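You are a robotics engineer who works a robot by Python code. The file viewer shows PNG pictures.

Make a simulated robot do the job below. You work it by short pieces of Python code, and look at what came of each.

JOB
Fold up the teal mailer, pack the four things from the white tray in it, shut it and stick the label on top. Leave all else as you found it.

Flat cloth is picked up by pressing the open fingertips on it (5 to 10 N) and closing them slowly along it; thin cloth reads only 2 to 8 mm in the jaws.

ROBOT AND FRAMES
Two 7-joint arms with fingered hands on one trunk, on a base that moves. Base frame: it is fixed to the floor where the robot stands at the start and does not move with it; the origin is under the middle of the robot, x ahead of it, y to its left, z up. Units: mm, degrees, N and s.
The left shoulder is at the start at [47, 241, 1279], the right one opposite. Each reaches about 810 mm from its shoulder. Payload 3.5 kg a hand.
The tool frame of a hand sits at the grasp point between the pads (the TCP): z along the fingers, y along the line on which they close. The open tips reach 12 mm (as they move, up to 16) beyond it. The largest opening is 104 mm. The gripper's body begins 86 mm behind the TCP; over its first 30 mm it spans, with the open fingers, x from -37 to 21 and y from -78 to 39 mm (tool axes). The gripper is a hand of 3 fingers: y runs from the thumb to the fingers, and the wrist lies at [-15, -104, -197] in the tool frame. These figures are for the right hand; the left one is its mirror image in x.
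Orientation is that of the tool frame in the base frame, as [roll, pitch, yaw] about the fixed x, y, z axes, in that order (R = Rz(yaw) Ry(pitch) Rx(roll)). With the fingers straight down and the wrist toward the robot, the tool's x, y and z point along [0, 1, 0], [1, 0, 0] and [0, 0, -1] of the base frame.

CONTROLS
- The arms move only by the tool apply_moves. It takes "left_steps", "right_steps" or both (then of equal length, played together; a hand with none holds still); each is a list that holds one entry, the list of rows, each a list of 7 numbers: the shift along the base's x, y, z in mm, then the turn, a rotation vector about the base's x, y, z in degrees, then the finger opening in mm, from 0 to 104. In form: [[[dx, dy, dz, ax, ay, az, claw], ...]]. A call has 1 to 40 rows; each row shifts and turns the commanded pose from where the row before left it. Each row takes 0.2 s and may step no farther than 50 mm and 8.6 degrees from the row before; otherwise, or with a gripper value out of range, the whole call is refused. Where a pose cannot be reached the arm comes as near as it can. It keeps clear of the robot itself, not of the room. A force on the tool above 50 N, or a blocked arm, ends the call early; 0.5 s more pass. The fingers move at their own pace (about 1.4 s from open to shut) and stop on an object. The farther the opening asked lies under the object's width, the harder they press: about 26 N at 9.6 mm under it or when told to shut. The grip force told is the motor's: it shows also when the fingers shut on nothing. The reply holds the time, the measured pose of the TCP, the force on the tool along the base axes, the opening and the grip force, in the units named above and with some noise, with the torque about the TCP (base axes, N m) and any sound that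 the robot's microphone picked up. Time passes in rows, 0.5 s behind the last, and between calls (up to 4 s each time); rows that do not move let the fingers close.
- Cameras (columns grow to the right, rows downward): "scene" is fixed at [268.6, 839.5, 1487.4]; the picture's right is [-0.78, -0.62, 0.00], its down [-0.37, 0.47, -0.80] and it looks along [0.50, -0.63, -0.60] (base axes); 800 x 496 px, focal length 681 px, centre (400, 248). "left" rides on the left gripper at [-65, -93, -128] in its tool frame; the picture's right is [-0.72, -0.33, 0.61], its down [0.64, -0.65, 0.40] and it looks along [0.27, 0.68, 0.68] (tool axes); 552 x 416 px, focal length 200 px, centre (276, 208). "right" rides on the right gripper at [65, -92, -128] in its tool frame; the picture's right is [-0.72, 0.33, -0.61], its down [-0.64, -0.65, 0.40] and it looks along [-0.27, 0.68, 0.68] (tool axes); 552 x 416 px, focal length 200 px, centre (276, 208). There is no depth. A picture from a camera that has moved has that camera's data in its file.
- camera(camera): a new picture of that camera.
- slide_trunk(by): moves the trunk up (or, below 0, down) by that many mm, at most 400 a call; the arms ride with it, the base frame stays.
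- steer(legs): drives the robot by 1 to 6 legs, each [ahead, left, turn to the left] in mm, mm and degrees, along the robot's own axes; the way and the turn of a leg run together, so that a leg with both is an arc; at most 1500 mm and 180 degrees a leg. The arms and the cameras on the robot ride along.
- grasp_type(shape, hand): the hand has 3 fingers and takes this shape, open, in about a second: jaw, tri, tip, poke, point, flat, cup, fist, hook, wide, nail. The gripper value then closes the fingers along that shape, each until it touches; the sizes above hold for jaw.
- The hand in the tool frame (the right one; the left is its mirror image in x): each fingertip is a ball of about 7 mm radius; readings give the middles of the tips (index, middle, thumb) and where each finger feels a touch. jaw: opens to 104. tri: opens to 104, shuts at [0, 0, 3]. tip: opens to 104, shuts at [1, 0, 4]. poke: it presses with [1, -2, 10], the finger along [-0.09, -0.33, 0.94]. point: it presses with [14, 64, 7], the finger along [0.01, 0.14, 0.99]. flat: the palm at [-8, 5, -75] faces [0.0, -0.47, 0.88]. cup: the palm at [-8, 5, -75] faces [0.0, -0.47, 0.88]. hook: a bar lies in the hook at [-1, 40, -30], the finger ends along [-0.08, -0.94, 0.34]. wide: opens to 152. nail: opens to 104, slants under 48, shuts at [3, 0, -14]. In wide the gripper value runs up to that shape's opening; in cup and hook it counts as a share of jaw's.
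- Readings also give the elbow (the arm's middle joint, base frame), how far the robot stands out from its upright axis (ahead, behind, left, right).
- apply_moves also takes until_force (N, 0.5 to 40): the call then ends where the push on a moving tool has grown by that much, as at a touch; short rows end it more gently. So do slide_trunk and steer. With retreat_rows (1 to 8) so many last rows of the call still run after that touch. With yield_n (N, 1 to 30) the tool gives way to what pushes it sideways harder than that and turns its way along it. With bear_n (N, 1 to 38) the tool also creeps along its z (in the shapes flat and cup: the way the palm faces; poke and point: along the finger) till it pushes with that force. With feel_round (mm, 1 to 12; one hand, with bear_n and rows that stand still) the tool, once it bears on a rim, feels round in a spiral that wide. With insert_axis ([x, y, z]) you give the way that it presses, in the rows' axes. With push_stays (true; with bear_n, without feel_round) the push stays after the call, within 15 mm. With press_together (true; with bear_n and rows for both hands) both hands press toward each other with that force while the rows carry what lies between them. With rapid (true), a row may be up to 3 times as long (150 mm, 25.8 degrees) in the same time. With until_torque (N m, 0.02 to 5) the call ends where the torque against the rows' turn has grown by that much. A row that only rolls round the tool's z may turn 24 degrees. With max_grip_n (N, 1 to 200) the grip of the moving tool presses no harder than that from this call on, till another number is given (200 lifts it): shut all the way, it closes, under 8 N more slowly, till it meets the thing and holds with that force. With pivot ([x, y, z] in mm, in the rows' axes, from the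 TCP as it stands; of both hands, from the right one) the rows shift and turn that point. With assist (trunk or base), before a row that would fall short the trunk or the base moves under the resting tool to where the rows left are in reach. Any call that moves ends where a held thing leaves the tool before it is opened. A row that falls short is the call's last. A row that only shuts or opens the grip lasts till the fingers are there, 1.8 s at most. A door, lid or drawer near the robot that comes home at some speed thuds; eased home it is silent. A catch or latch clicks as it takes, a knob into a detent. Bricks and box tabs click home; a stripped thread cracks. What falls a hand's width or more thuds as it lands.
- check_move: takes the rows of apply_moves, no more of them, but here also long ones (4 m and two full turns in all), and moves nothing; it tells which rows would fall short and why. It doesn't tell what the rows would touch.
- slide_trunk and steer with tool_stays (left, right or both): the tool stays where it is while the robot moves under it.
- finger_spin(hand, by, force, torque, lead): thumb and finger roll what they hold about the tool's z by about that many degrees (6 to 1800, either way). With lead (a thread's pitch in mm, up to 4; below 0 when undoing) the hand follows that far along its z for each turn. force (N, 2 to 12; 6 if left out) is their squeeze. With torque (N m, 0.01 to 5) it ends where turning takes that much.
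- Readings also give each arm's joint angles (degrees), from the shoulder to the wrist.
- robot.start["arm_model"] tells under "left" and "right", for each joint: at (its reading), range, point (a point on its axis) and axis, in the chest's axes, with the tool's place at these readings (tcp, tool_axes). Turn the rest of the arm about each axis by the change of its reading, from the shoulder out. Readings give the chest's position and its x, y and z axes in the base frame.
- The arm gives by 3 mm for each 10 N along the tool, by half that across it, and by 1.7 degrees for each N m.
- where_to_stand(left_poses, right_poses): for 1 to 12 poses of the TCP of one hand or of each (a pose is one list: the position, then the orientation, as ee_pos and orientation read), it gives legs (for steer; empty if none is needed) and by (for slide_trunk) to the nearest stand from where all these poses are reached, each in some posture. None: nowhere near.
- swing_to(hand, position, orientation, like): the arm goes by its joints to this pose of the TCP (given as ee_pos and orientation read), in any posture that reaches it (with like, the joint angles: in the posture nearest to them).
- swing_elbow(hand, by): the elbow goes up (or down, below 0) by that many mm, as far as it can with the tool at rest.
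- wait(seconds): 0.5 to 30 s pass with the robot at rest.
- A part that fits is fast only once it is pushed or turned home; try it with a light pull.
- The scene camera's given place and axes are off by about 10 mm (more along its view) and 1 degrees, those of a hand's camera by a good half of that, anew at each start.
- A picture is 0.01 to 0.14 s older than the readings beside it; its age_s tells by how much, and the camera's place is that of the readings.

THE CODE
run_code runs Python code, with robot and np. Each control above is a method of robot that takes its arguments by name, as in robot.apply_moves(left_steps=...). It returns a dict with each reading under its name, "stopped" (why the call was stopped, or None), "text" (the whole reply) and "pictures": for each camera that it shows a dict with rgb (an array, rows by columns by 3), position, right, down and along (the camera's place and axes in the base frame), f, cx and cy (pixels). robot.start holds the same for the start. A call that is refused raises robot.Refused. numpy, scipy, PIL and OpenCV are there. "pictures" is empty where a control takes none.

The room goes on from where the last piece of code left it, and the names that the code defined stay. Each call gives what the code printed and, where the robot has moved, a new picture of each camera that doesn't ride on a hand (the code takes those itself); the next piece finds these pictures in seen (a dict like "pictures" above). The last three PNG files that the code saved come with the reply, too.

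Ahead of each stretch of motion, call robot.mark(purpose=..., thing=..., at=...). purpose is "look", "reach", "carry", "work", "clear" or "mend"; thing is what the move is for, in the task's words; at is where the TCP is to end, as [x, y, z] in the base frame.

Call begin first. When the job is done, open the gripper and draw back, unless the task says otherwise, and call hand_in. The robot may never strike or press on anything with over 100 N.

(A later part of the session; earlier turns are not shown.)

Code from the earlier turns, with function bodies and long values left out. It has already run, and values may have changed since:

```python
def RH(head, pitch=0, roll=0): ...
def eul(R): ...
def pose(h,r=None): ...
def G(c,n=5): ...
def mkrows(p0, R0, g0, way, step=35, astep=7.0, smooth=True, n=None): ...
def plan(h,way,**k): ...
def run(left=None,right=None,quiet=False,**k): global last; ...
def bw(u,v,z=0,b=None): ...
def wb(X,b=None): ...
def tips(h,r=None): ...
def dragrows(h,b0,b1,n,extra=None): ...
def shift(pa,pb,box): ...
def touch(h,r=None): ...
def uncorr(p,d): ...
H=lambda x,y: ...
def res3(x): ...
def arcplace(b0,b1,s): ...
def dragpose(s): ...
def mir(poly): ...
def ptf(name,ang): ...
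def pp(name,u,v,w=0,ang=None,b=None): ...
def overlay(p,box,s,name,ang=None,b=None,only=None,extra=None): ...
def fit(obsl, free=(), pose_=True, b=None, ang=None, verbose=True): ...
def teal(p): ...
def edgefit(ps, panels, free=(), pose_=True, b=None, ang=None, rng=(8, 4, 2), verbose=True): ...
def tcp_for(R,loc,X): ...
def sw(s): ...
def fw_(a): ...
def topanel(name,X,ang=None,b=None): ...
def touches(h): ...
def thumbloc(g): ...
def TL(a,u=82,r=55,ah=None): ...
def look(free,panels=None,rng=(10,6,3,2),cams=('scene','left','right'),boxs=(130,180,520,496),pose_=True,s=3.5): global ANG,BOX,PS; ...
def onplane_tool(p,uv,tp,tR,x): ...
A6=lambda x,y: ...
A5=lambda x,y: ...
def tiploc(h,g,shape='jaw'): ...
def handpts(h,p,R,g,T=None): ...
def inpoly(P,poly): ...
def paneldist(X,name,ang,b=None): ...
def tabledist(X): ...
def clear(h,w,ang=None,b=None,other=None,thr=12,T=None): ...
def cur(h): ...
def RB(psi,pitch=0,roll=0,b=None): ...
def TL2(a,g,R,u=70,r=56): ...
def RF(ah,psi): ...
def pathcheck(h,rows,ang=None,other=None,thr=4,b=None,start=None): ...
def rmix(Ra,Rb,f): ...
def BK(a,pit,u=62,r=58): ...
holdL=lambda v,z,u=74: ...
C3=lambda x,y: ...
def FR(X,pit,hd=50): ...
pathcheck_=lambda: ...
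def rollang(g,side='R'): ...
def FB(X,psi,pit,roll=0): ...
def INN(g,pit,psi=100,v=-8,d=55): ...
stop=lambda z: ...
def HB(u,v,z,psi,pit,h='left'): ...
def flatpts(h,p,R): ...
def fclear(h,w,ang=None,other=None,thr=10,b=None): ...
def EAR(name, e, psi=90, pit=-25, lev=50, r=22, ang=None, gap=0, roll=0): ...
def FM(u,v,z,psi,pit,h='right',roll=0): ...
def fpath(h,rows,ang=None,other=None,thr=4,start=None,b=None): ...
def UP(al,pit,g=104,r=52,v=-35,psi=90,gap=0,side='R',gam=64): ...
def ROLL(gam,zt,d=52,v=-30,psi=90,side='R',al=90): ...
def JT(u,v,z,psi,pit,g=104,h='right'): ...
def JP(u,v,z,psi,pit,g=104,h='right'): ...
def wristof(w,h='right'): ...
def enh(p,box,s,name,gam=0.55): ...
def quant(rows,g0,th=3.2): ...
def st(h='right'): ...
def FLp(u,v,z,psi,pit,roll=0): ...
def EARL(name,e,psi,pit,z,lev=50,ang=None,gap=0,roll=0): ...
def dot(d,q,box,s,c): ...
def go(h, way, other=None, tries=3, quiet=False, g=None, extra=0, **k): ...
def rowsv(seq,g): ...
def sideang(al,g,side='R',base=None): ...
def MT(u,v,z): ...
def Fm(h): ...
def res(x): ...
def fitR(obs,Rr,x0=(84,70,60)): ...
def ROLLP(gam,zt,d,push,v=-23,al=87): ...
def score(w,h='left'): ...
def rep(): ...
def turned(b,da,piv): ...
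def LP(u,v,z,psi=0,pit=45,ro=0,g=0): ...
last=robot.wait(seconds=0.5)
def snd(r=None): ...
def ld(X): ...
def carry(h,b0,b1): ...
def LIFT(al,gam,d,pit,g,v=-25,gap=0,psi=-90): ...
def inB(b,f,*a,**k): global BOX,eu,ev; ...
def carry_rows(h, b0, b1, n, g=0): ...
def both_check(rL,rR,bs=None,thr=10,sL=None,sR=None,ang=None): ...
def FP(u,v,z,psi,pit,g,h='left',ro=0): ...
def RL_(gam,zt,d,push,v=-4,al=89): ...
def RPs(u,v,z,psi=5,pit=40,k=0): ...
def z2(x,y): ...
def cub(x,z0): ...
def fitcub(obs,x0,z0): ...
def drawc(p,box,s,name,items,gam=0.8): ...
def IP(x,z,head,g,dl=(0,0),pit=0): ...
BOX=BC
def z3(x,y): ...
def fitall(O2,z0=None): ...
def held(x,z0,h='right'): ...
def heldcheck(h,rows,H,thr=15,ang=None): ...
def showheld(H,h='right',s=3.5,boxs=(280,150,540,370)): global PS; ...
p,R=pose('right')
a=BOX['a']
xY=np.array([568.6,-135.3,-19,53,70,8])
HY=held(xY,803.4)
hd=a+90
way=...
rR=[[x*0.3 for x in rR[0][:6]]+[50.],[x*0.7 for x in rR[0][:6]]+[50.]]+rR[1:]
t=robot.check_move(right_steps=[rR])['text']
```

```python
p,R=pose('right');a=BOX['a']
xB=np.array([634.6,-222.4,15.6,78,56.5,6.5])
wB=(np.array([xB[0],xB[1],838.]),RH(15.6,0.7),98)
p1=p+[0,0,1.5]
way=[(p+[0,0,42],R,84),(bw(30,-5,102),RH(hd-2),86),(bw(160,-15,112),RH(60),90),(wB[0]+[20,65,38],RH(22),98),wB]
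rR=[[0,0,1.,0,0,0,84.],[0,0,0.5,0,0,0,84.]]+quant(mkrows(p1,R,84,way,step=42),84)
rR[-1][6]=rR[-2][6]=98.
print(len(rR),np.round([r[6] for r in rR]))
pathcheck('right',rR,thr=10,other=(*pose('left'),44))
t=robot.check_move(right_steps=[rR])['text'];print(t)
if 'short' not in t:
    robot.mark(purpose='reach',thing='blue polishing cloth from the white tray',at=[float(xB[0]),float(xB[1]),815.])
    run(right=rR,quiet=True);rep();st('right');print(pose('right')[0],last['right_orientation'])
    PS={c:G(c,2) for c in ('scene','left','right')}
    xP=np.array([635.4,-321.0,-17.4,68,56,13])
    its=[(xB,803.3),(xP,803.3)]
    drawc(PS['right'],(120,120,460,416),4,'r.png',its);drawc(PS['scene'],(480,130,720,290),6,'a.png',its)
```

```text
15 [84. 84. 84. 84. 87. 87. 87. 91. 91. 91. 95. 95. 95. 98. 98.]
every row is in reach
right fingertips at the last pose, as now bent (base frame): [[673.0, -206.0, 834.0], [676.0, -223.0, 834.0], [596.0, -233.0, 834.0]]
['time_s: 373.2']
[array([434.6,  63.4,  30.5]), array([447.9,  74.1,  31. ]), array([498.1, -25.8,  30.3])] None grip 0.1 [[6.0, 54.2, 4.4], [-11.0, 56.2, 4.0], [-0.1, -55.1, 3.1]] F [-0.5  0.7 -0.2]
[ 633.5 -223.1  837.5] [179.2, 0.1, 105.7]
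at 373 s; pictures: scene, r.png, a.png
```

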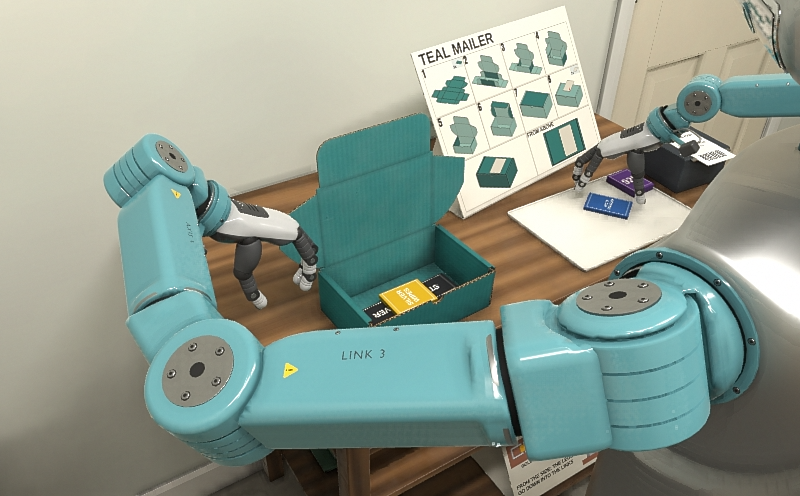

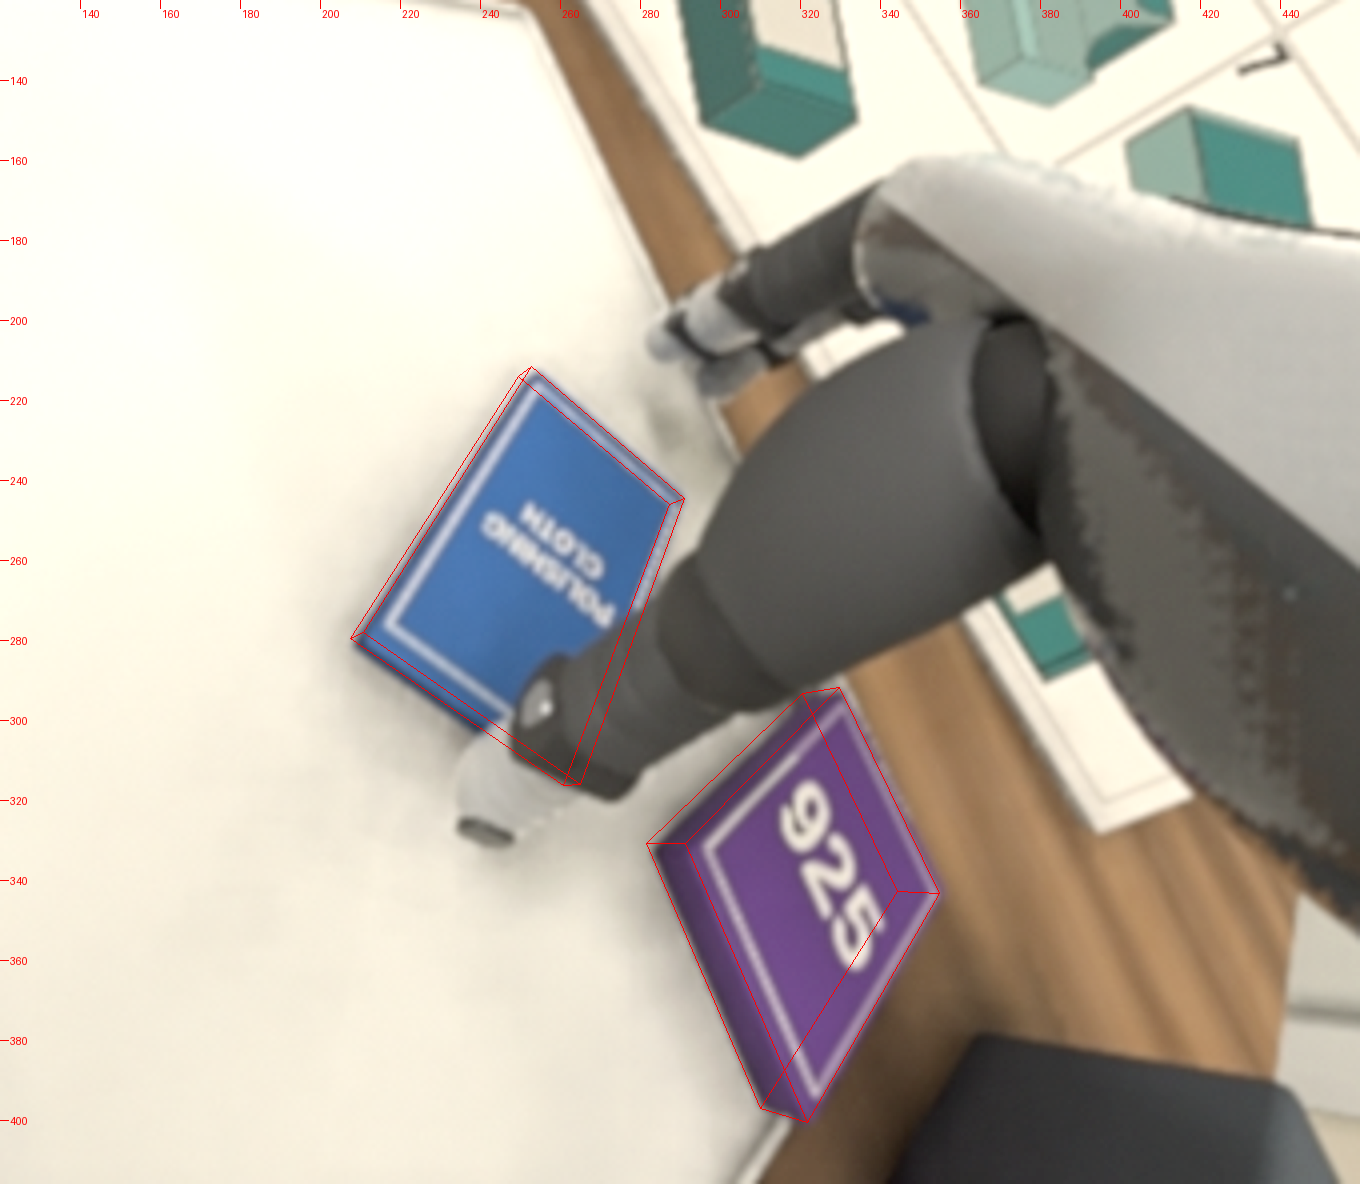

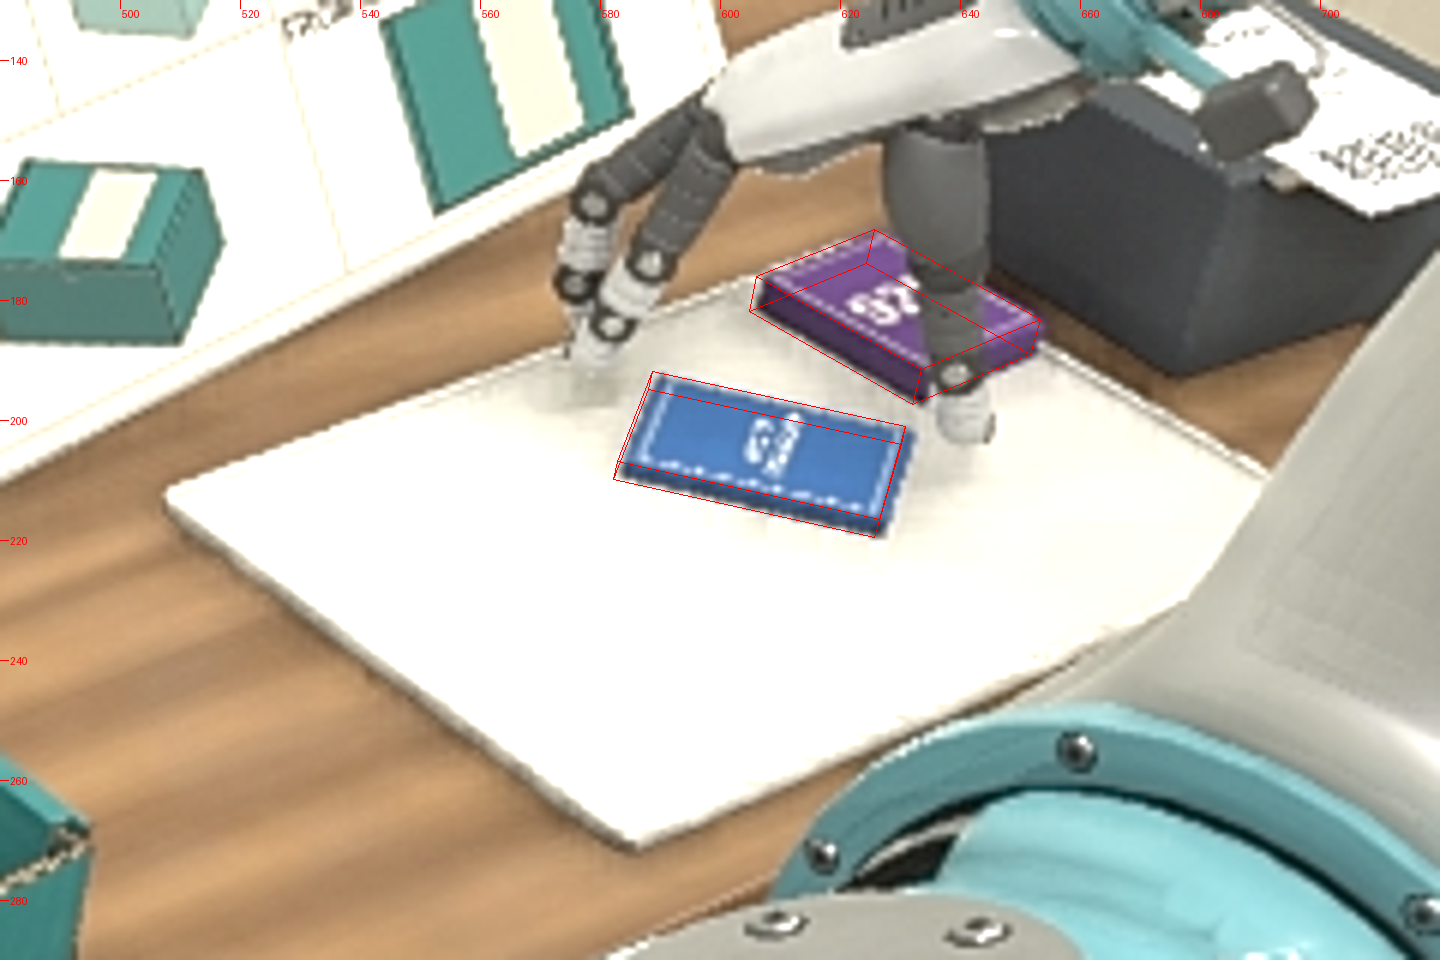

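```python
xB[:2]=[633.6,-223.6]
w=(np.array([xB[0],xB[1],811.0]),RH(15.6,0.5),98)
rR=plan('right',[w],n=5)
run(right=rR,quiet=True,until_force=2.0);rep();st('right');print(pose('right')[0],tips('right').round(1),last['right_touch'])
if pose('right')[0][2]<817.5:
    run(right=[[0]*6+[58.]]*2,quiet=True,max_grip_n=8);rep();st('right');print(last['right_grip_width'],pose('right')[0],tips('right').round(1),last['right_touch'])
p=G('right',2);enh(p,(160,150,360,350),6,'r.png',0.8)
```

```text
['time_s: 375.0', "stopped in row 5 (right hand): the force on the tool changed by as much as was asked; the commanded pose now lies on the row's line, as far along as the tool got"]
[array([434.2,  65.4,   7.7]), array([447.7,  76.5,   8.3]), array([498.1, -24.9,   7.9])] [None, [-8.0, 59.6, 12.3], None] grip 0.0 [[6.0, 54.2, 4.4], [-11.3, 56.5, 3.8], [-0.2, -56.2, 3.2]] F [-0.3  0.4 -0.1]
[ 635.5 -223.1  814.9] [[ 686.2 -202.8  811. ]
 [ 693.  -218.9  811.6]
 [ 581.4 -238.3  811.2]] [None, [-8.0, 59.6, 12.3], None]
['time_s: 376.1']
[array([440.6,  56.2,   9.1]), array([454.1,  65.4,   8.8]), array([492.6, -17.3,   8.3])] [[5.7, 39.9, 4.3], [-11.4, 39.6, 4.2], [1.4, -42.7, 5.0]] grip 8.1 [[5.4, 44.8, 4.0], [-10.9, 45.4, 4.3], [0.3, -45.1, 4.2]] F [-0.2  0.1  2.1]
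81.0 [ 633.8 -223.5  816.1] [[ 675.5 -206.3  812.4]
 [ 680.5 -221.8  812.1]
 [ 590.3 -235.2  811.6]] [[5.7, 39.9, 4.3], [-11.4, 39.6, 4.2], [1.4, -42.7, 5.0]]
at 376 s; pictures: scene, r.png
```

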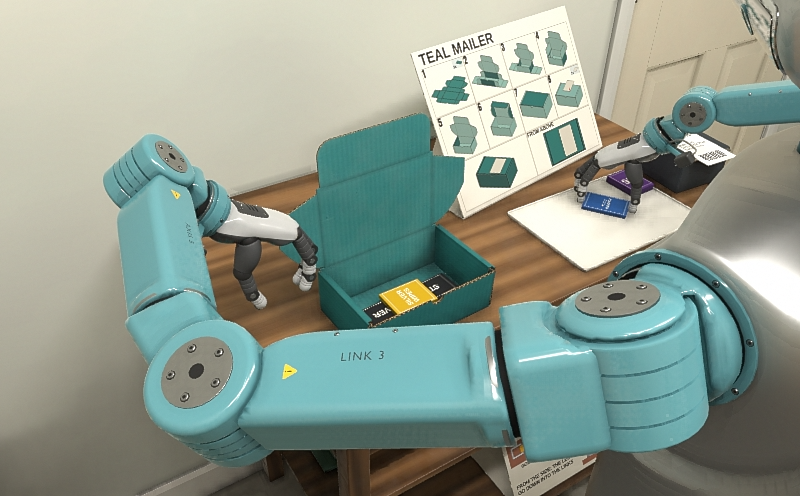

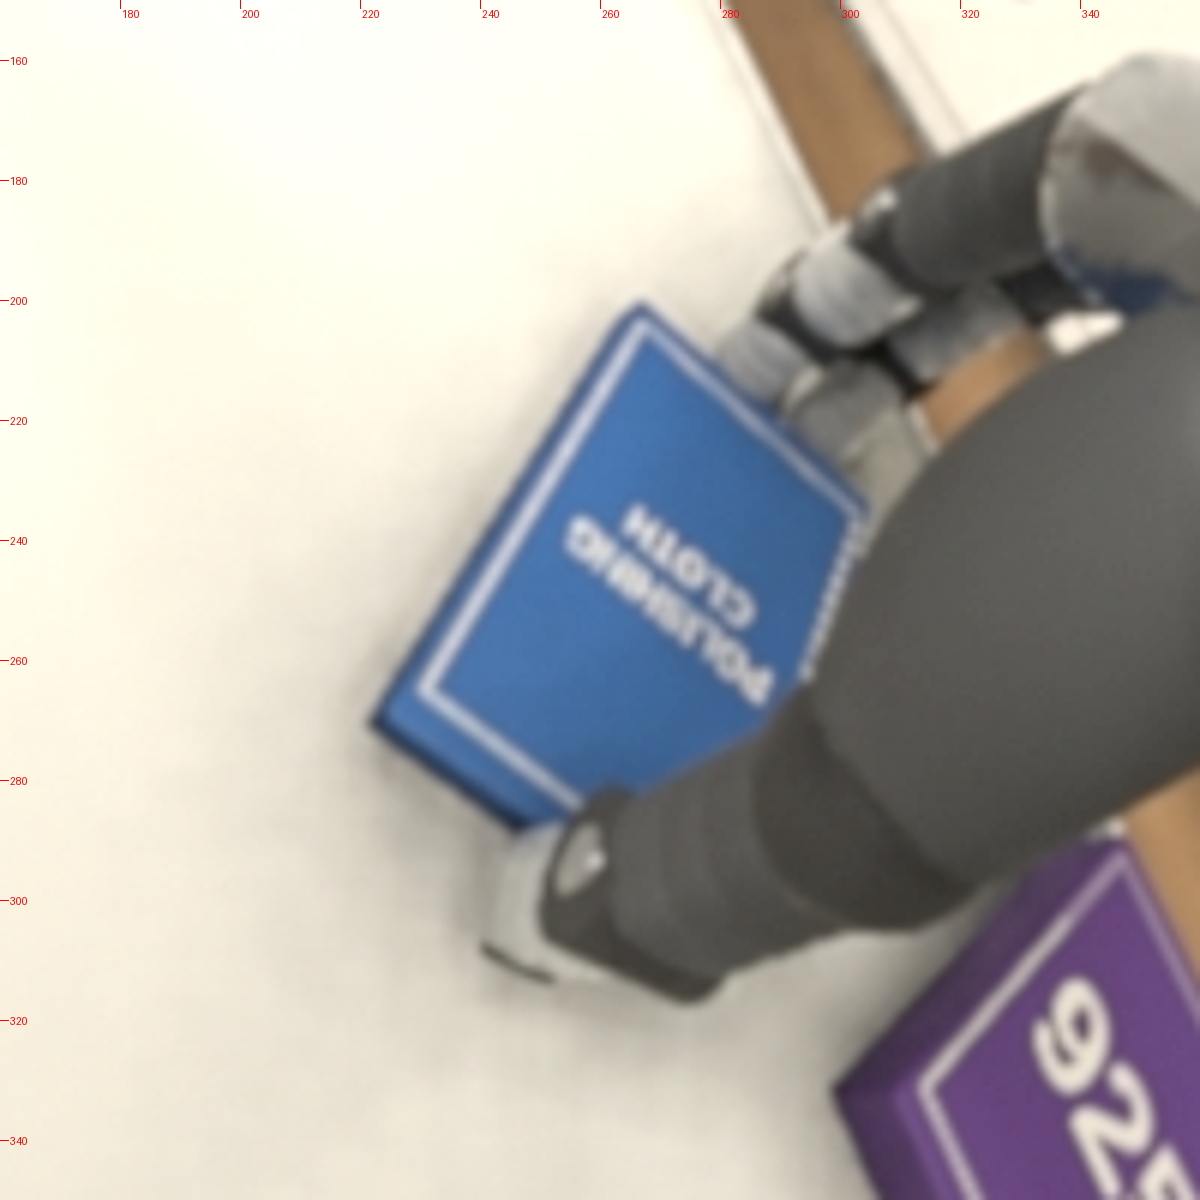

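```python
p,R=pose('right')
xB=np.array([632.5,-223.9,15.6,82,56.5,8]);HBl=held(xB,803.3)
way=[(p+[0,0,14],R,58),(p+[2,14,60],RH(20,0.5),58),(bw(170,-8,110),RH(64,0.5),58),(bw(40,-4,108),RH(hd,0.5),58),(bw(2,-3,78),RH(hd,0.5),58),(bw(1,-3,46),RH(hd,0.5),58)]
rR=plan('right',way,step=38)
rR=rR+[[0,0,-7.,0,0,0,58.],[0,0,-3.,0,0,0,58.]]
rR=[[x*0.3 for x in rR[0][:6]]+[58.],[x*0.7 for x in rR[0][:6]]+[58.]]+rR[1:]
print(len(rR),np.round([r[:3] for r in rR[:3]],1))
pathcheck('right',[r[:6]+[82] for r in rR],thr=14,other=(*pose('left'),44));heldcheck('right',rR,HBl)
t=robot.check_move(right_steps=[rR])['text'];print(t)
if 'short' not in t:
    robot.mark(purpose='carry',thing='blue polishing cloth into the mailer',at=[float(v) for v in bw(1,-3,36)])
    run(right=rR,quiet=True);rep();st('right');print(last['right_grip_width'],last['right_touch'],wb(pose('right')[0]))
    showheld(HBl)
```

```text
18 [[ 0.2  1.3 12.2]
 [ 0.4  3.1 28.4]
 [ 2.3 15.3 22.9]]
every row is in reach
right fingertips at the last pose, as now bent (base frame): [[753.0, 278.0, 835.0], [770.0, 274.0, 835.0], [733.0, 190.0, 834.0]]
['time_s: 380.0']
[array([-46.1,  -6.9,  32.5]), array([-45.1,   9.8,  32.5]), array([43.2, -1.1, 32.1])] [[5.9, 39.9, 4.1], [-10.2, 39.8, 3.9], [0.3, -39.7, 2.4]] grip 8.1 [[5.4, 44.8, 4.0], [-11.3, 43.9, 4.1], [-0.4, -44.5, 3.4]] F [-0.1  0.1 -0.5]
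77.5 [[5.9, 39.9, 4.1], [-10.2, 39.8, 3.9], [0.3, -39.7, 2.4]] [-1.20643875 -1.50204279 36.        ]
at 380 s; pictures: scene, a.png, l.png, r.png
```

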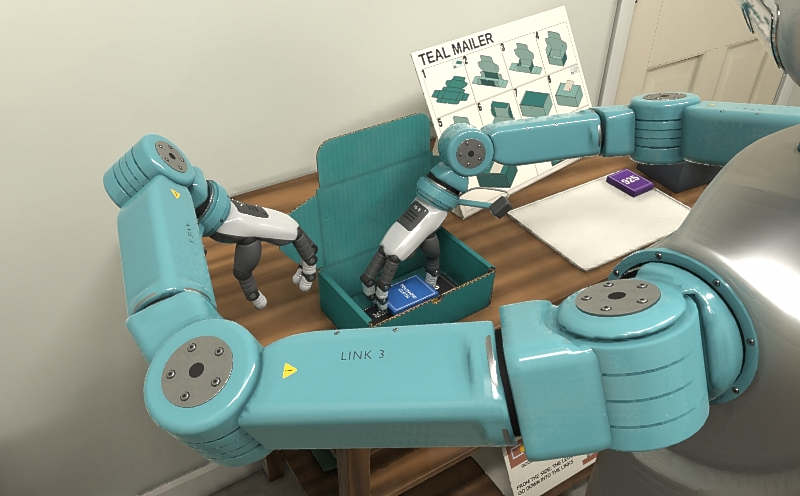

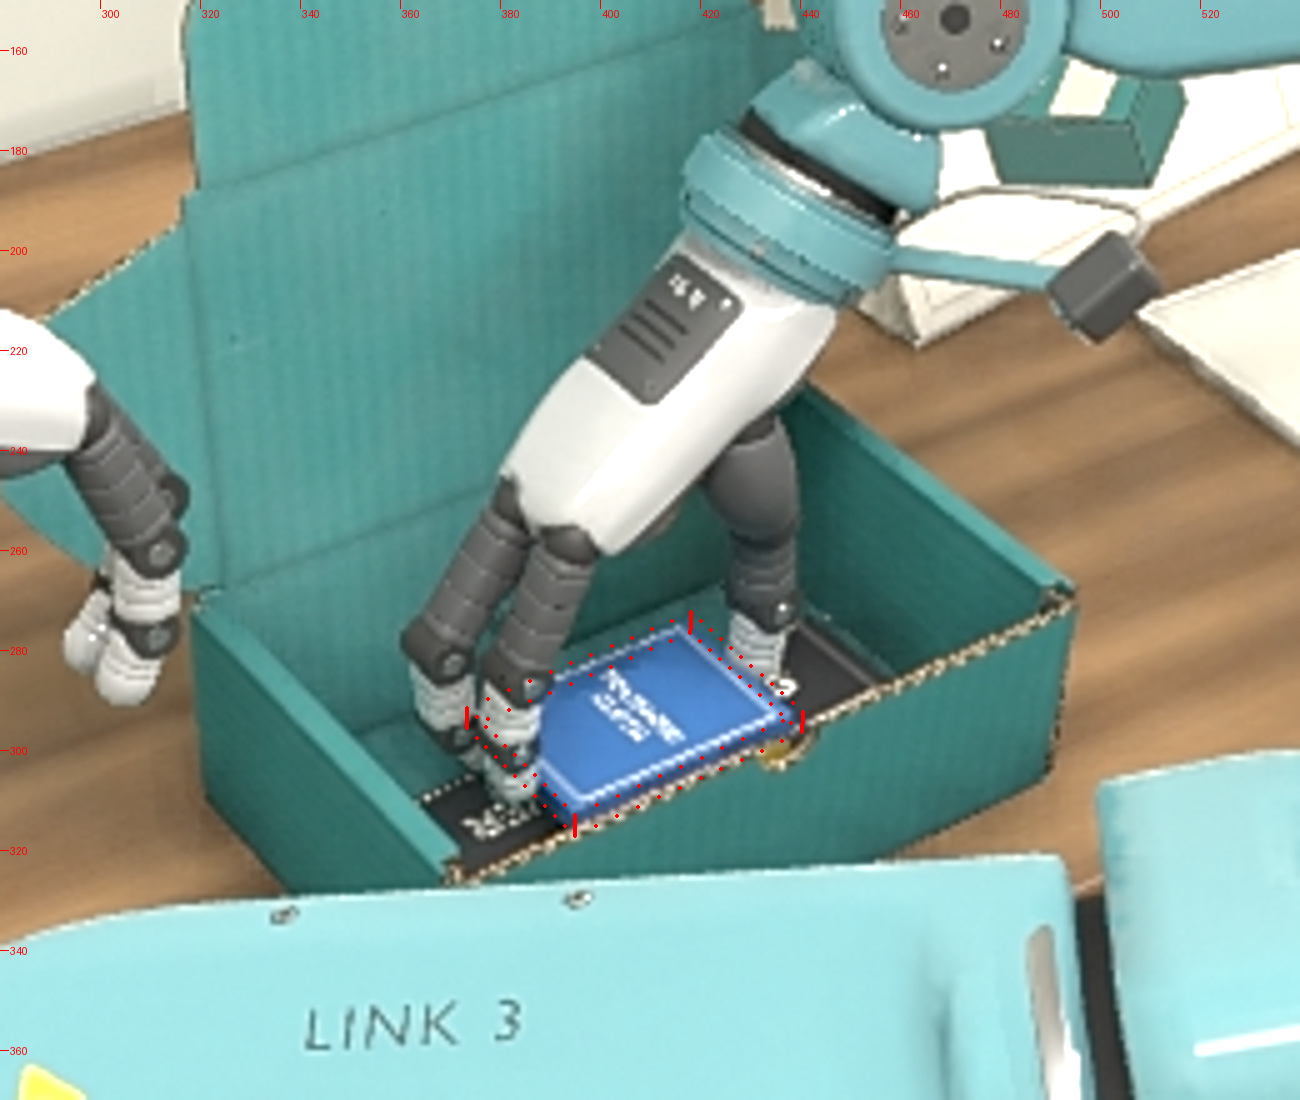

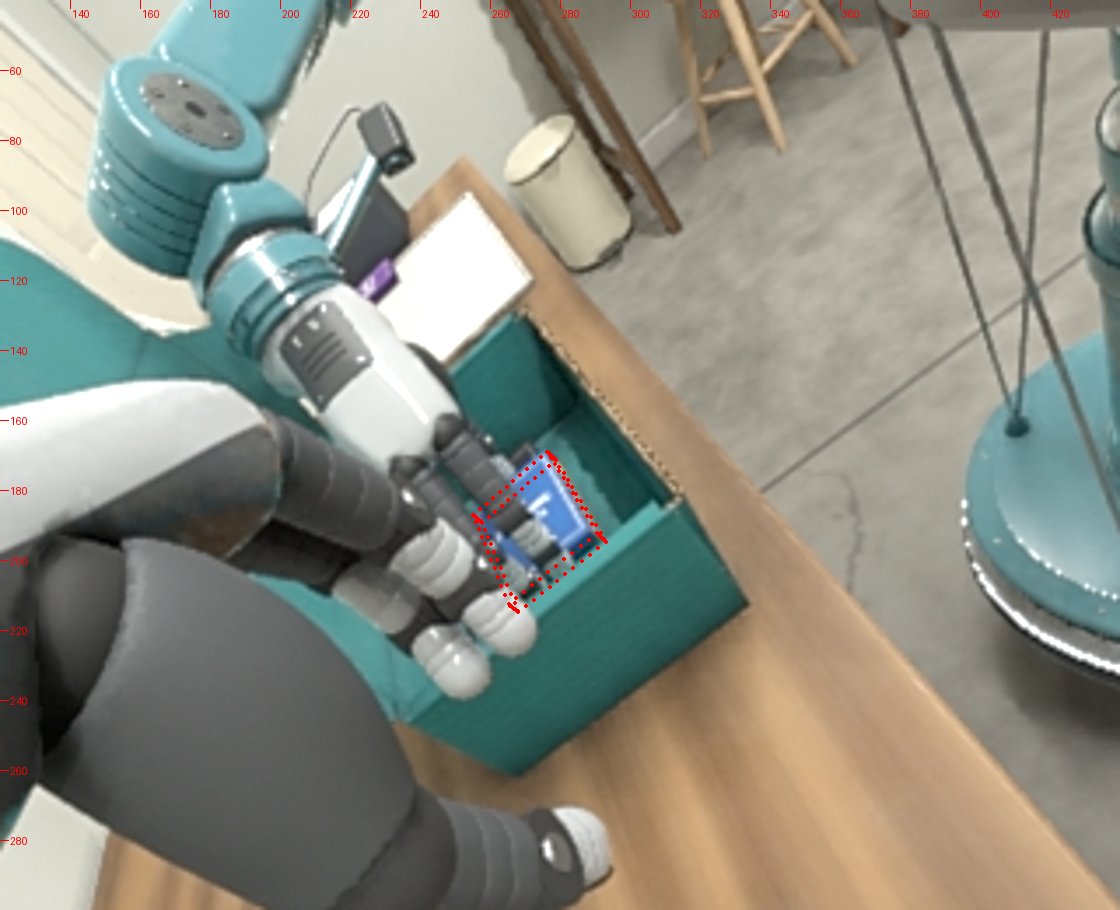

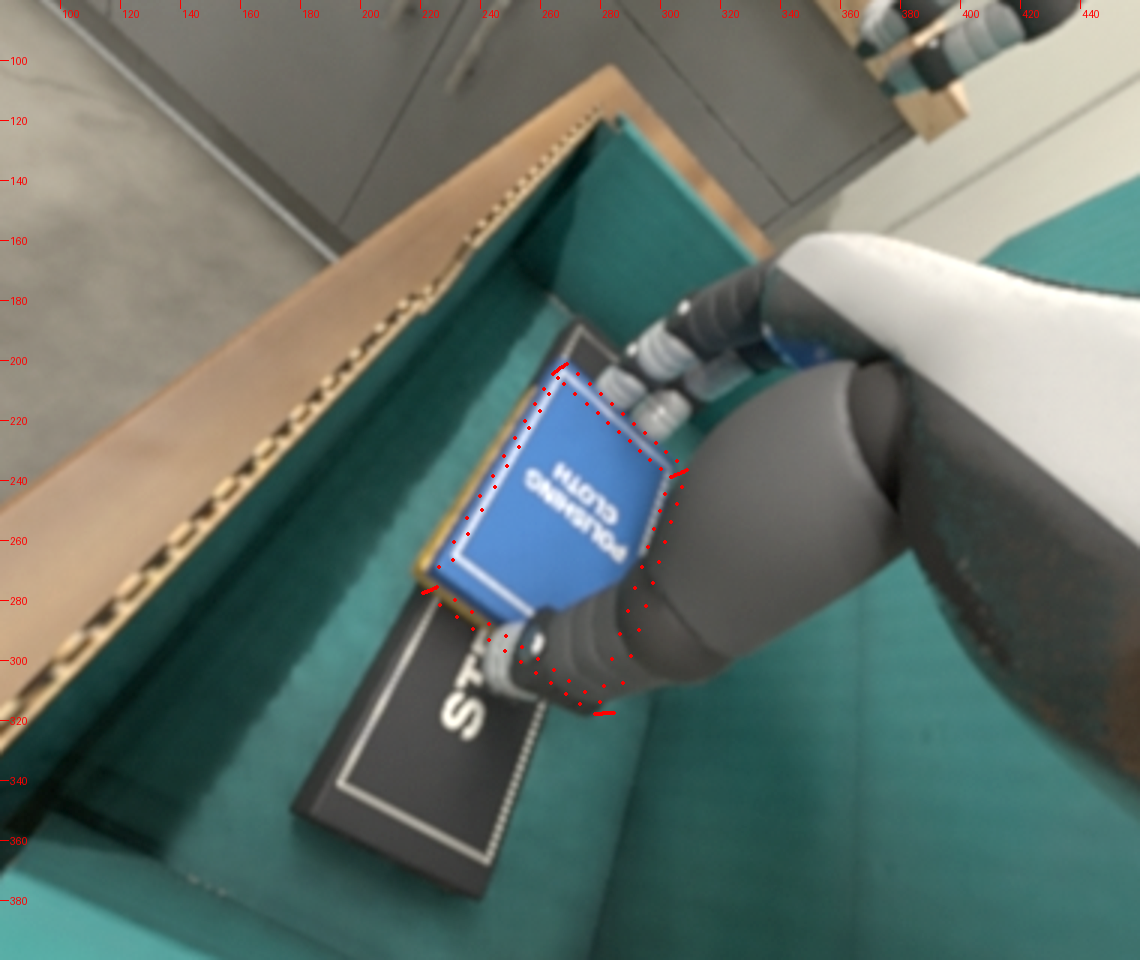

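```python
p,R=pose('right')
xP=np.array([635.0,-321.8,-17.4,68,56,13])
wP=(np.array([xP[0],xP[1],842.]),RH(-17.4,0.7),82)
p1=p+[0,0,-2.5]
way=[(p+[0,0,38],R,94),(bw(30,-5,104),RH(hd-2),94),(bw(170,-15,116),RH(52),90),(wP[0]+[22,85,42],RH(-8),82),wP]
rR=[[0,0,-2.5,0,0,0,58.],[0,0,0,0,0,0,94.],[0,0,0.,0,0,0,94.]]+quant(mkrows(p1,R,94,way,step=43,astep=7.6),94)
rR[-1][6]=rR[-2][6]=rR[-3][6]=82.
print(len(rR),np.round([r[6] for r in rR]),max(np.linalg.norm(r[:3]) for r in rR))
pathcheck('right',rR,thr=10,other=(*pose('left'),44))
t=robot.check_move(right_steps=[rR])['text'];print(t)
if 'short' not in t:
    robot.mark(purpose='reach',thing='purple box from the white tray',at=[float(xP[0]),float(xP[1]),819.])
    run(right=rR,quiet=True);rep();st('right');print(pose('right')[0],last['right_orientation'])
    PS={c:G(c,2) for c in ('scene','left','right')}
    its=[(xP,803.3)]
    drawc(PS['right'],(120,120,460,416),4,'r.png',its);drawc(PS['scene'],(540,100,760,260),6,'a.png',its)
```

```text
19 [58. 94. 94. 94. 94. 94. 94. 91. 91. 91. 91. 87. 87. 87. 87. 83. 82. 82. 82.] 43.478800751240776
every row is in reach
right fingertips at the last pose, as now bent (base frame): [[679.0, -331.0, 837.0], [674.0, -347.0, 837.0], [592.0, -309.0, 838.0]]
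['time_s: 385.1']
[array([560.5,  98.1,  32.8]), array([577.9,  97.7,  32.3]), array([564.4,   1.3,  31.7])] None grip 0.0 [[6.2, 48.2, 3.5], [-11.2, 48.1, 4.0], [0.5, -48.5, 3.8]] F [ 1.2 -0.2 -0.1]
[ 633.7 -324.5  839.2] [179.5, -0.1, 72.4]
at 385 s; pictures: scene, r.png, a.png
```

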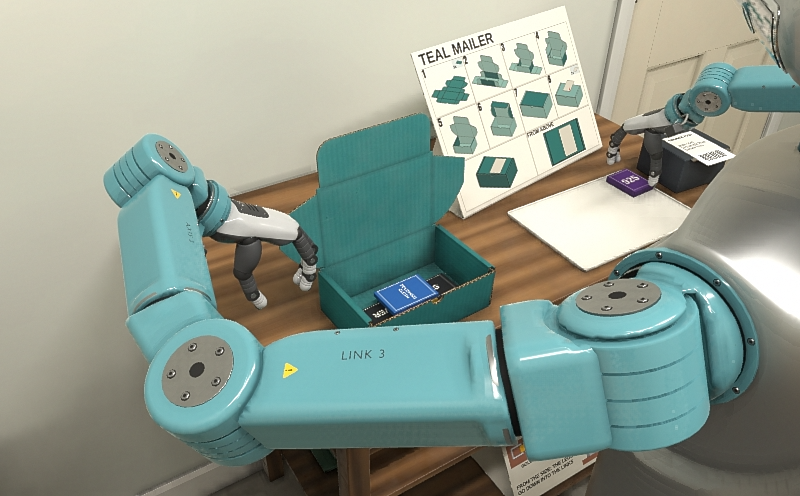

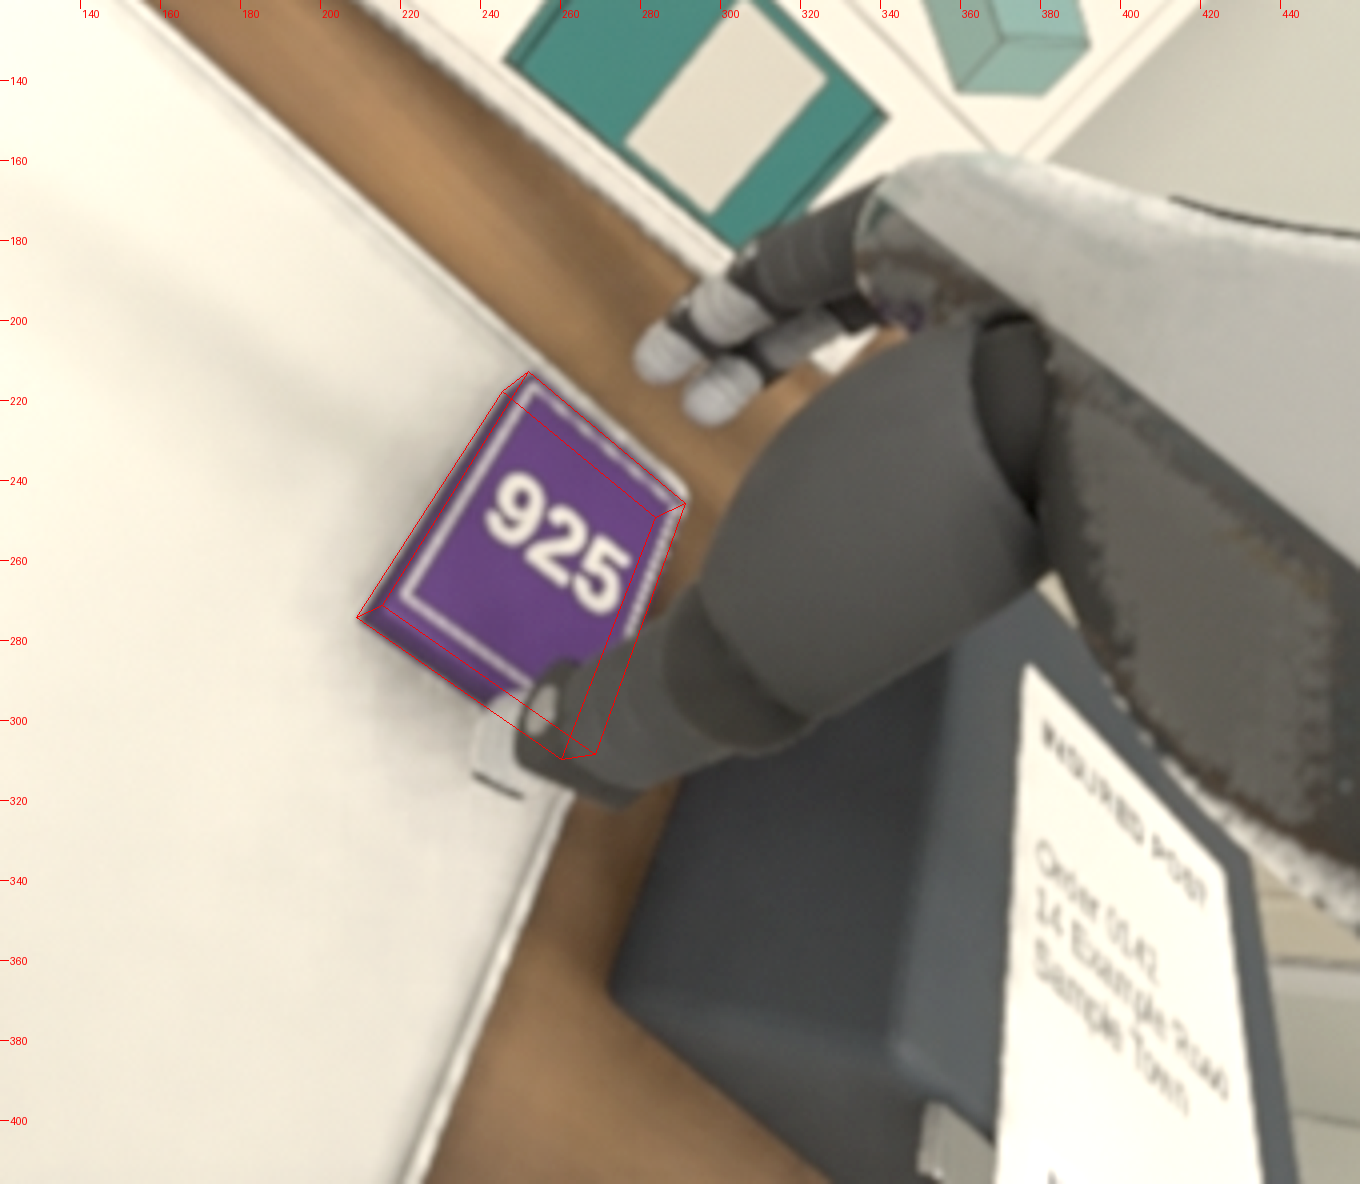

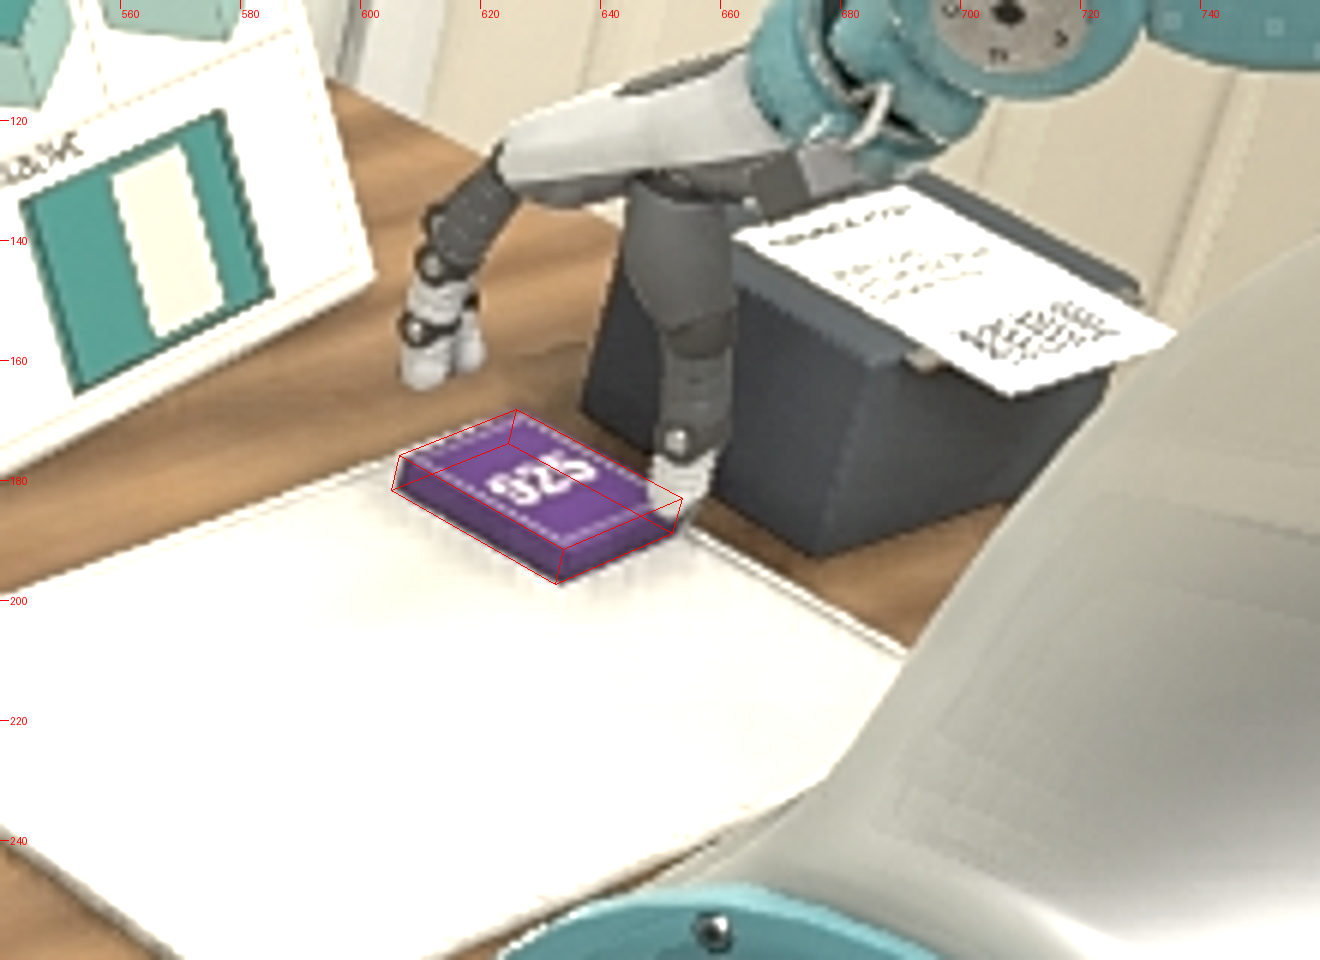

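```python
w=(np.array([635.4,-322.2,818.6]),RH(-17.4,0.7),82)
rR=plan('right',[w],n=4)
run(right=rR,quiet=True,until_force=2.0);rep();st('right');print(pose('right')[0],tips('right').round(1),last['right_touch'])
if pose('right')[0][2]<821:
    run(right=[[0]*6+[48.]]*2,quiet=True,max_grip_n=9);rep();st('right');print(last['right_grip_width'],pose('right')[0],tips('right').round(1),last['right_touch'])
p=G('right',2);enh(p,(160,150,360,350),6,'r.png',0.8)
```

```text
['time_s: 386.6']
[array([554.7,  98.1,  14.3]), array([572.1,  97.7,  13.8]), array([558.8,   1.3,  13.2])] None grip 0.1 [[6.2, 48.2, 3.5], [-11.2, 48.1, 4.0], [0.5, -48.5, 3.8]] F [ 0.1 -0.3 -0.4]
Traceback (most recent call last):
  File "code211", line 3, in <module>
    run(right=rR,quiet=True,until_force=2.0);rep();st('right');print(pose('right')[0],tips('right').round(1),last['right_touch'])
                                                                                                             ~~~~^^^^^^^^^^^^^^^
KeyError: 'right_touch'
at 387 s; pictures: scene
```

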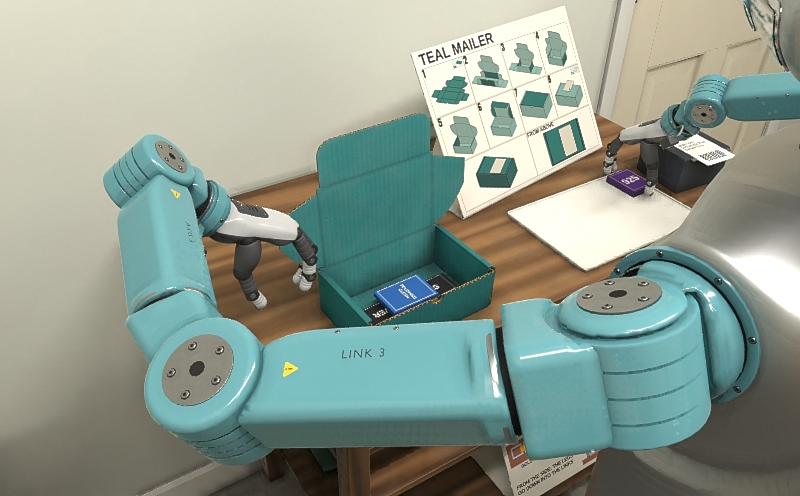

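```python
p,R=pose('right');print(p)
d=np.array([635.2,-321.8,818.4])-p
run(right=[[*map(float,d),0,0,0,82.],[0]*6+[48.],[0]*6+[48.]],quiet=True,max_grip_n=9);rep();st('right');print(last['right_grip_width'],pose('right')[0],tips('right').round(1),last.get('right_touch'))
p=G('right',2);enh(p,(160,150,360,350),6,'r.png',0.8)
```

```text
[ 635.3 -319.   820.7]
['time_s: 388.1']
[array([558.3,  92.1,  11.4]), array([575.8,  92.6,  11.1]), array([563.1,  11.5,  11. ])] [[6.3, 35.2, 4.9], [-11.7, 34.5, 4.7], [-0.1, -35.5, 2.6]] grip 8.6 [[6.2, 39.4, 3.9], [-11.3, 40.2, 4.2], [0.1, -41.1, 3.3]] F [0.6 0.7 0.9]
66.4 [ 636.9 -323.4  818.1] [[ 676.4 -329.3  814.7]
 [ 671.9 -346.3  814.4]
 [ 597.8 -311.   814.3]] [[6.3, 35.2, 4.9], [-11.7, 34.5, 4.7], [-0.1, -35.5, 2.6]]
at 388 s; pictures: scene, r.png
```

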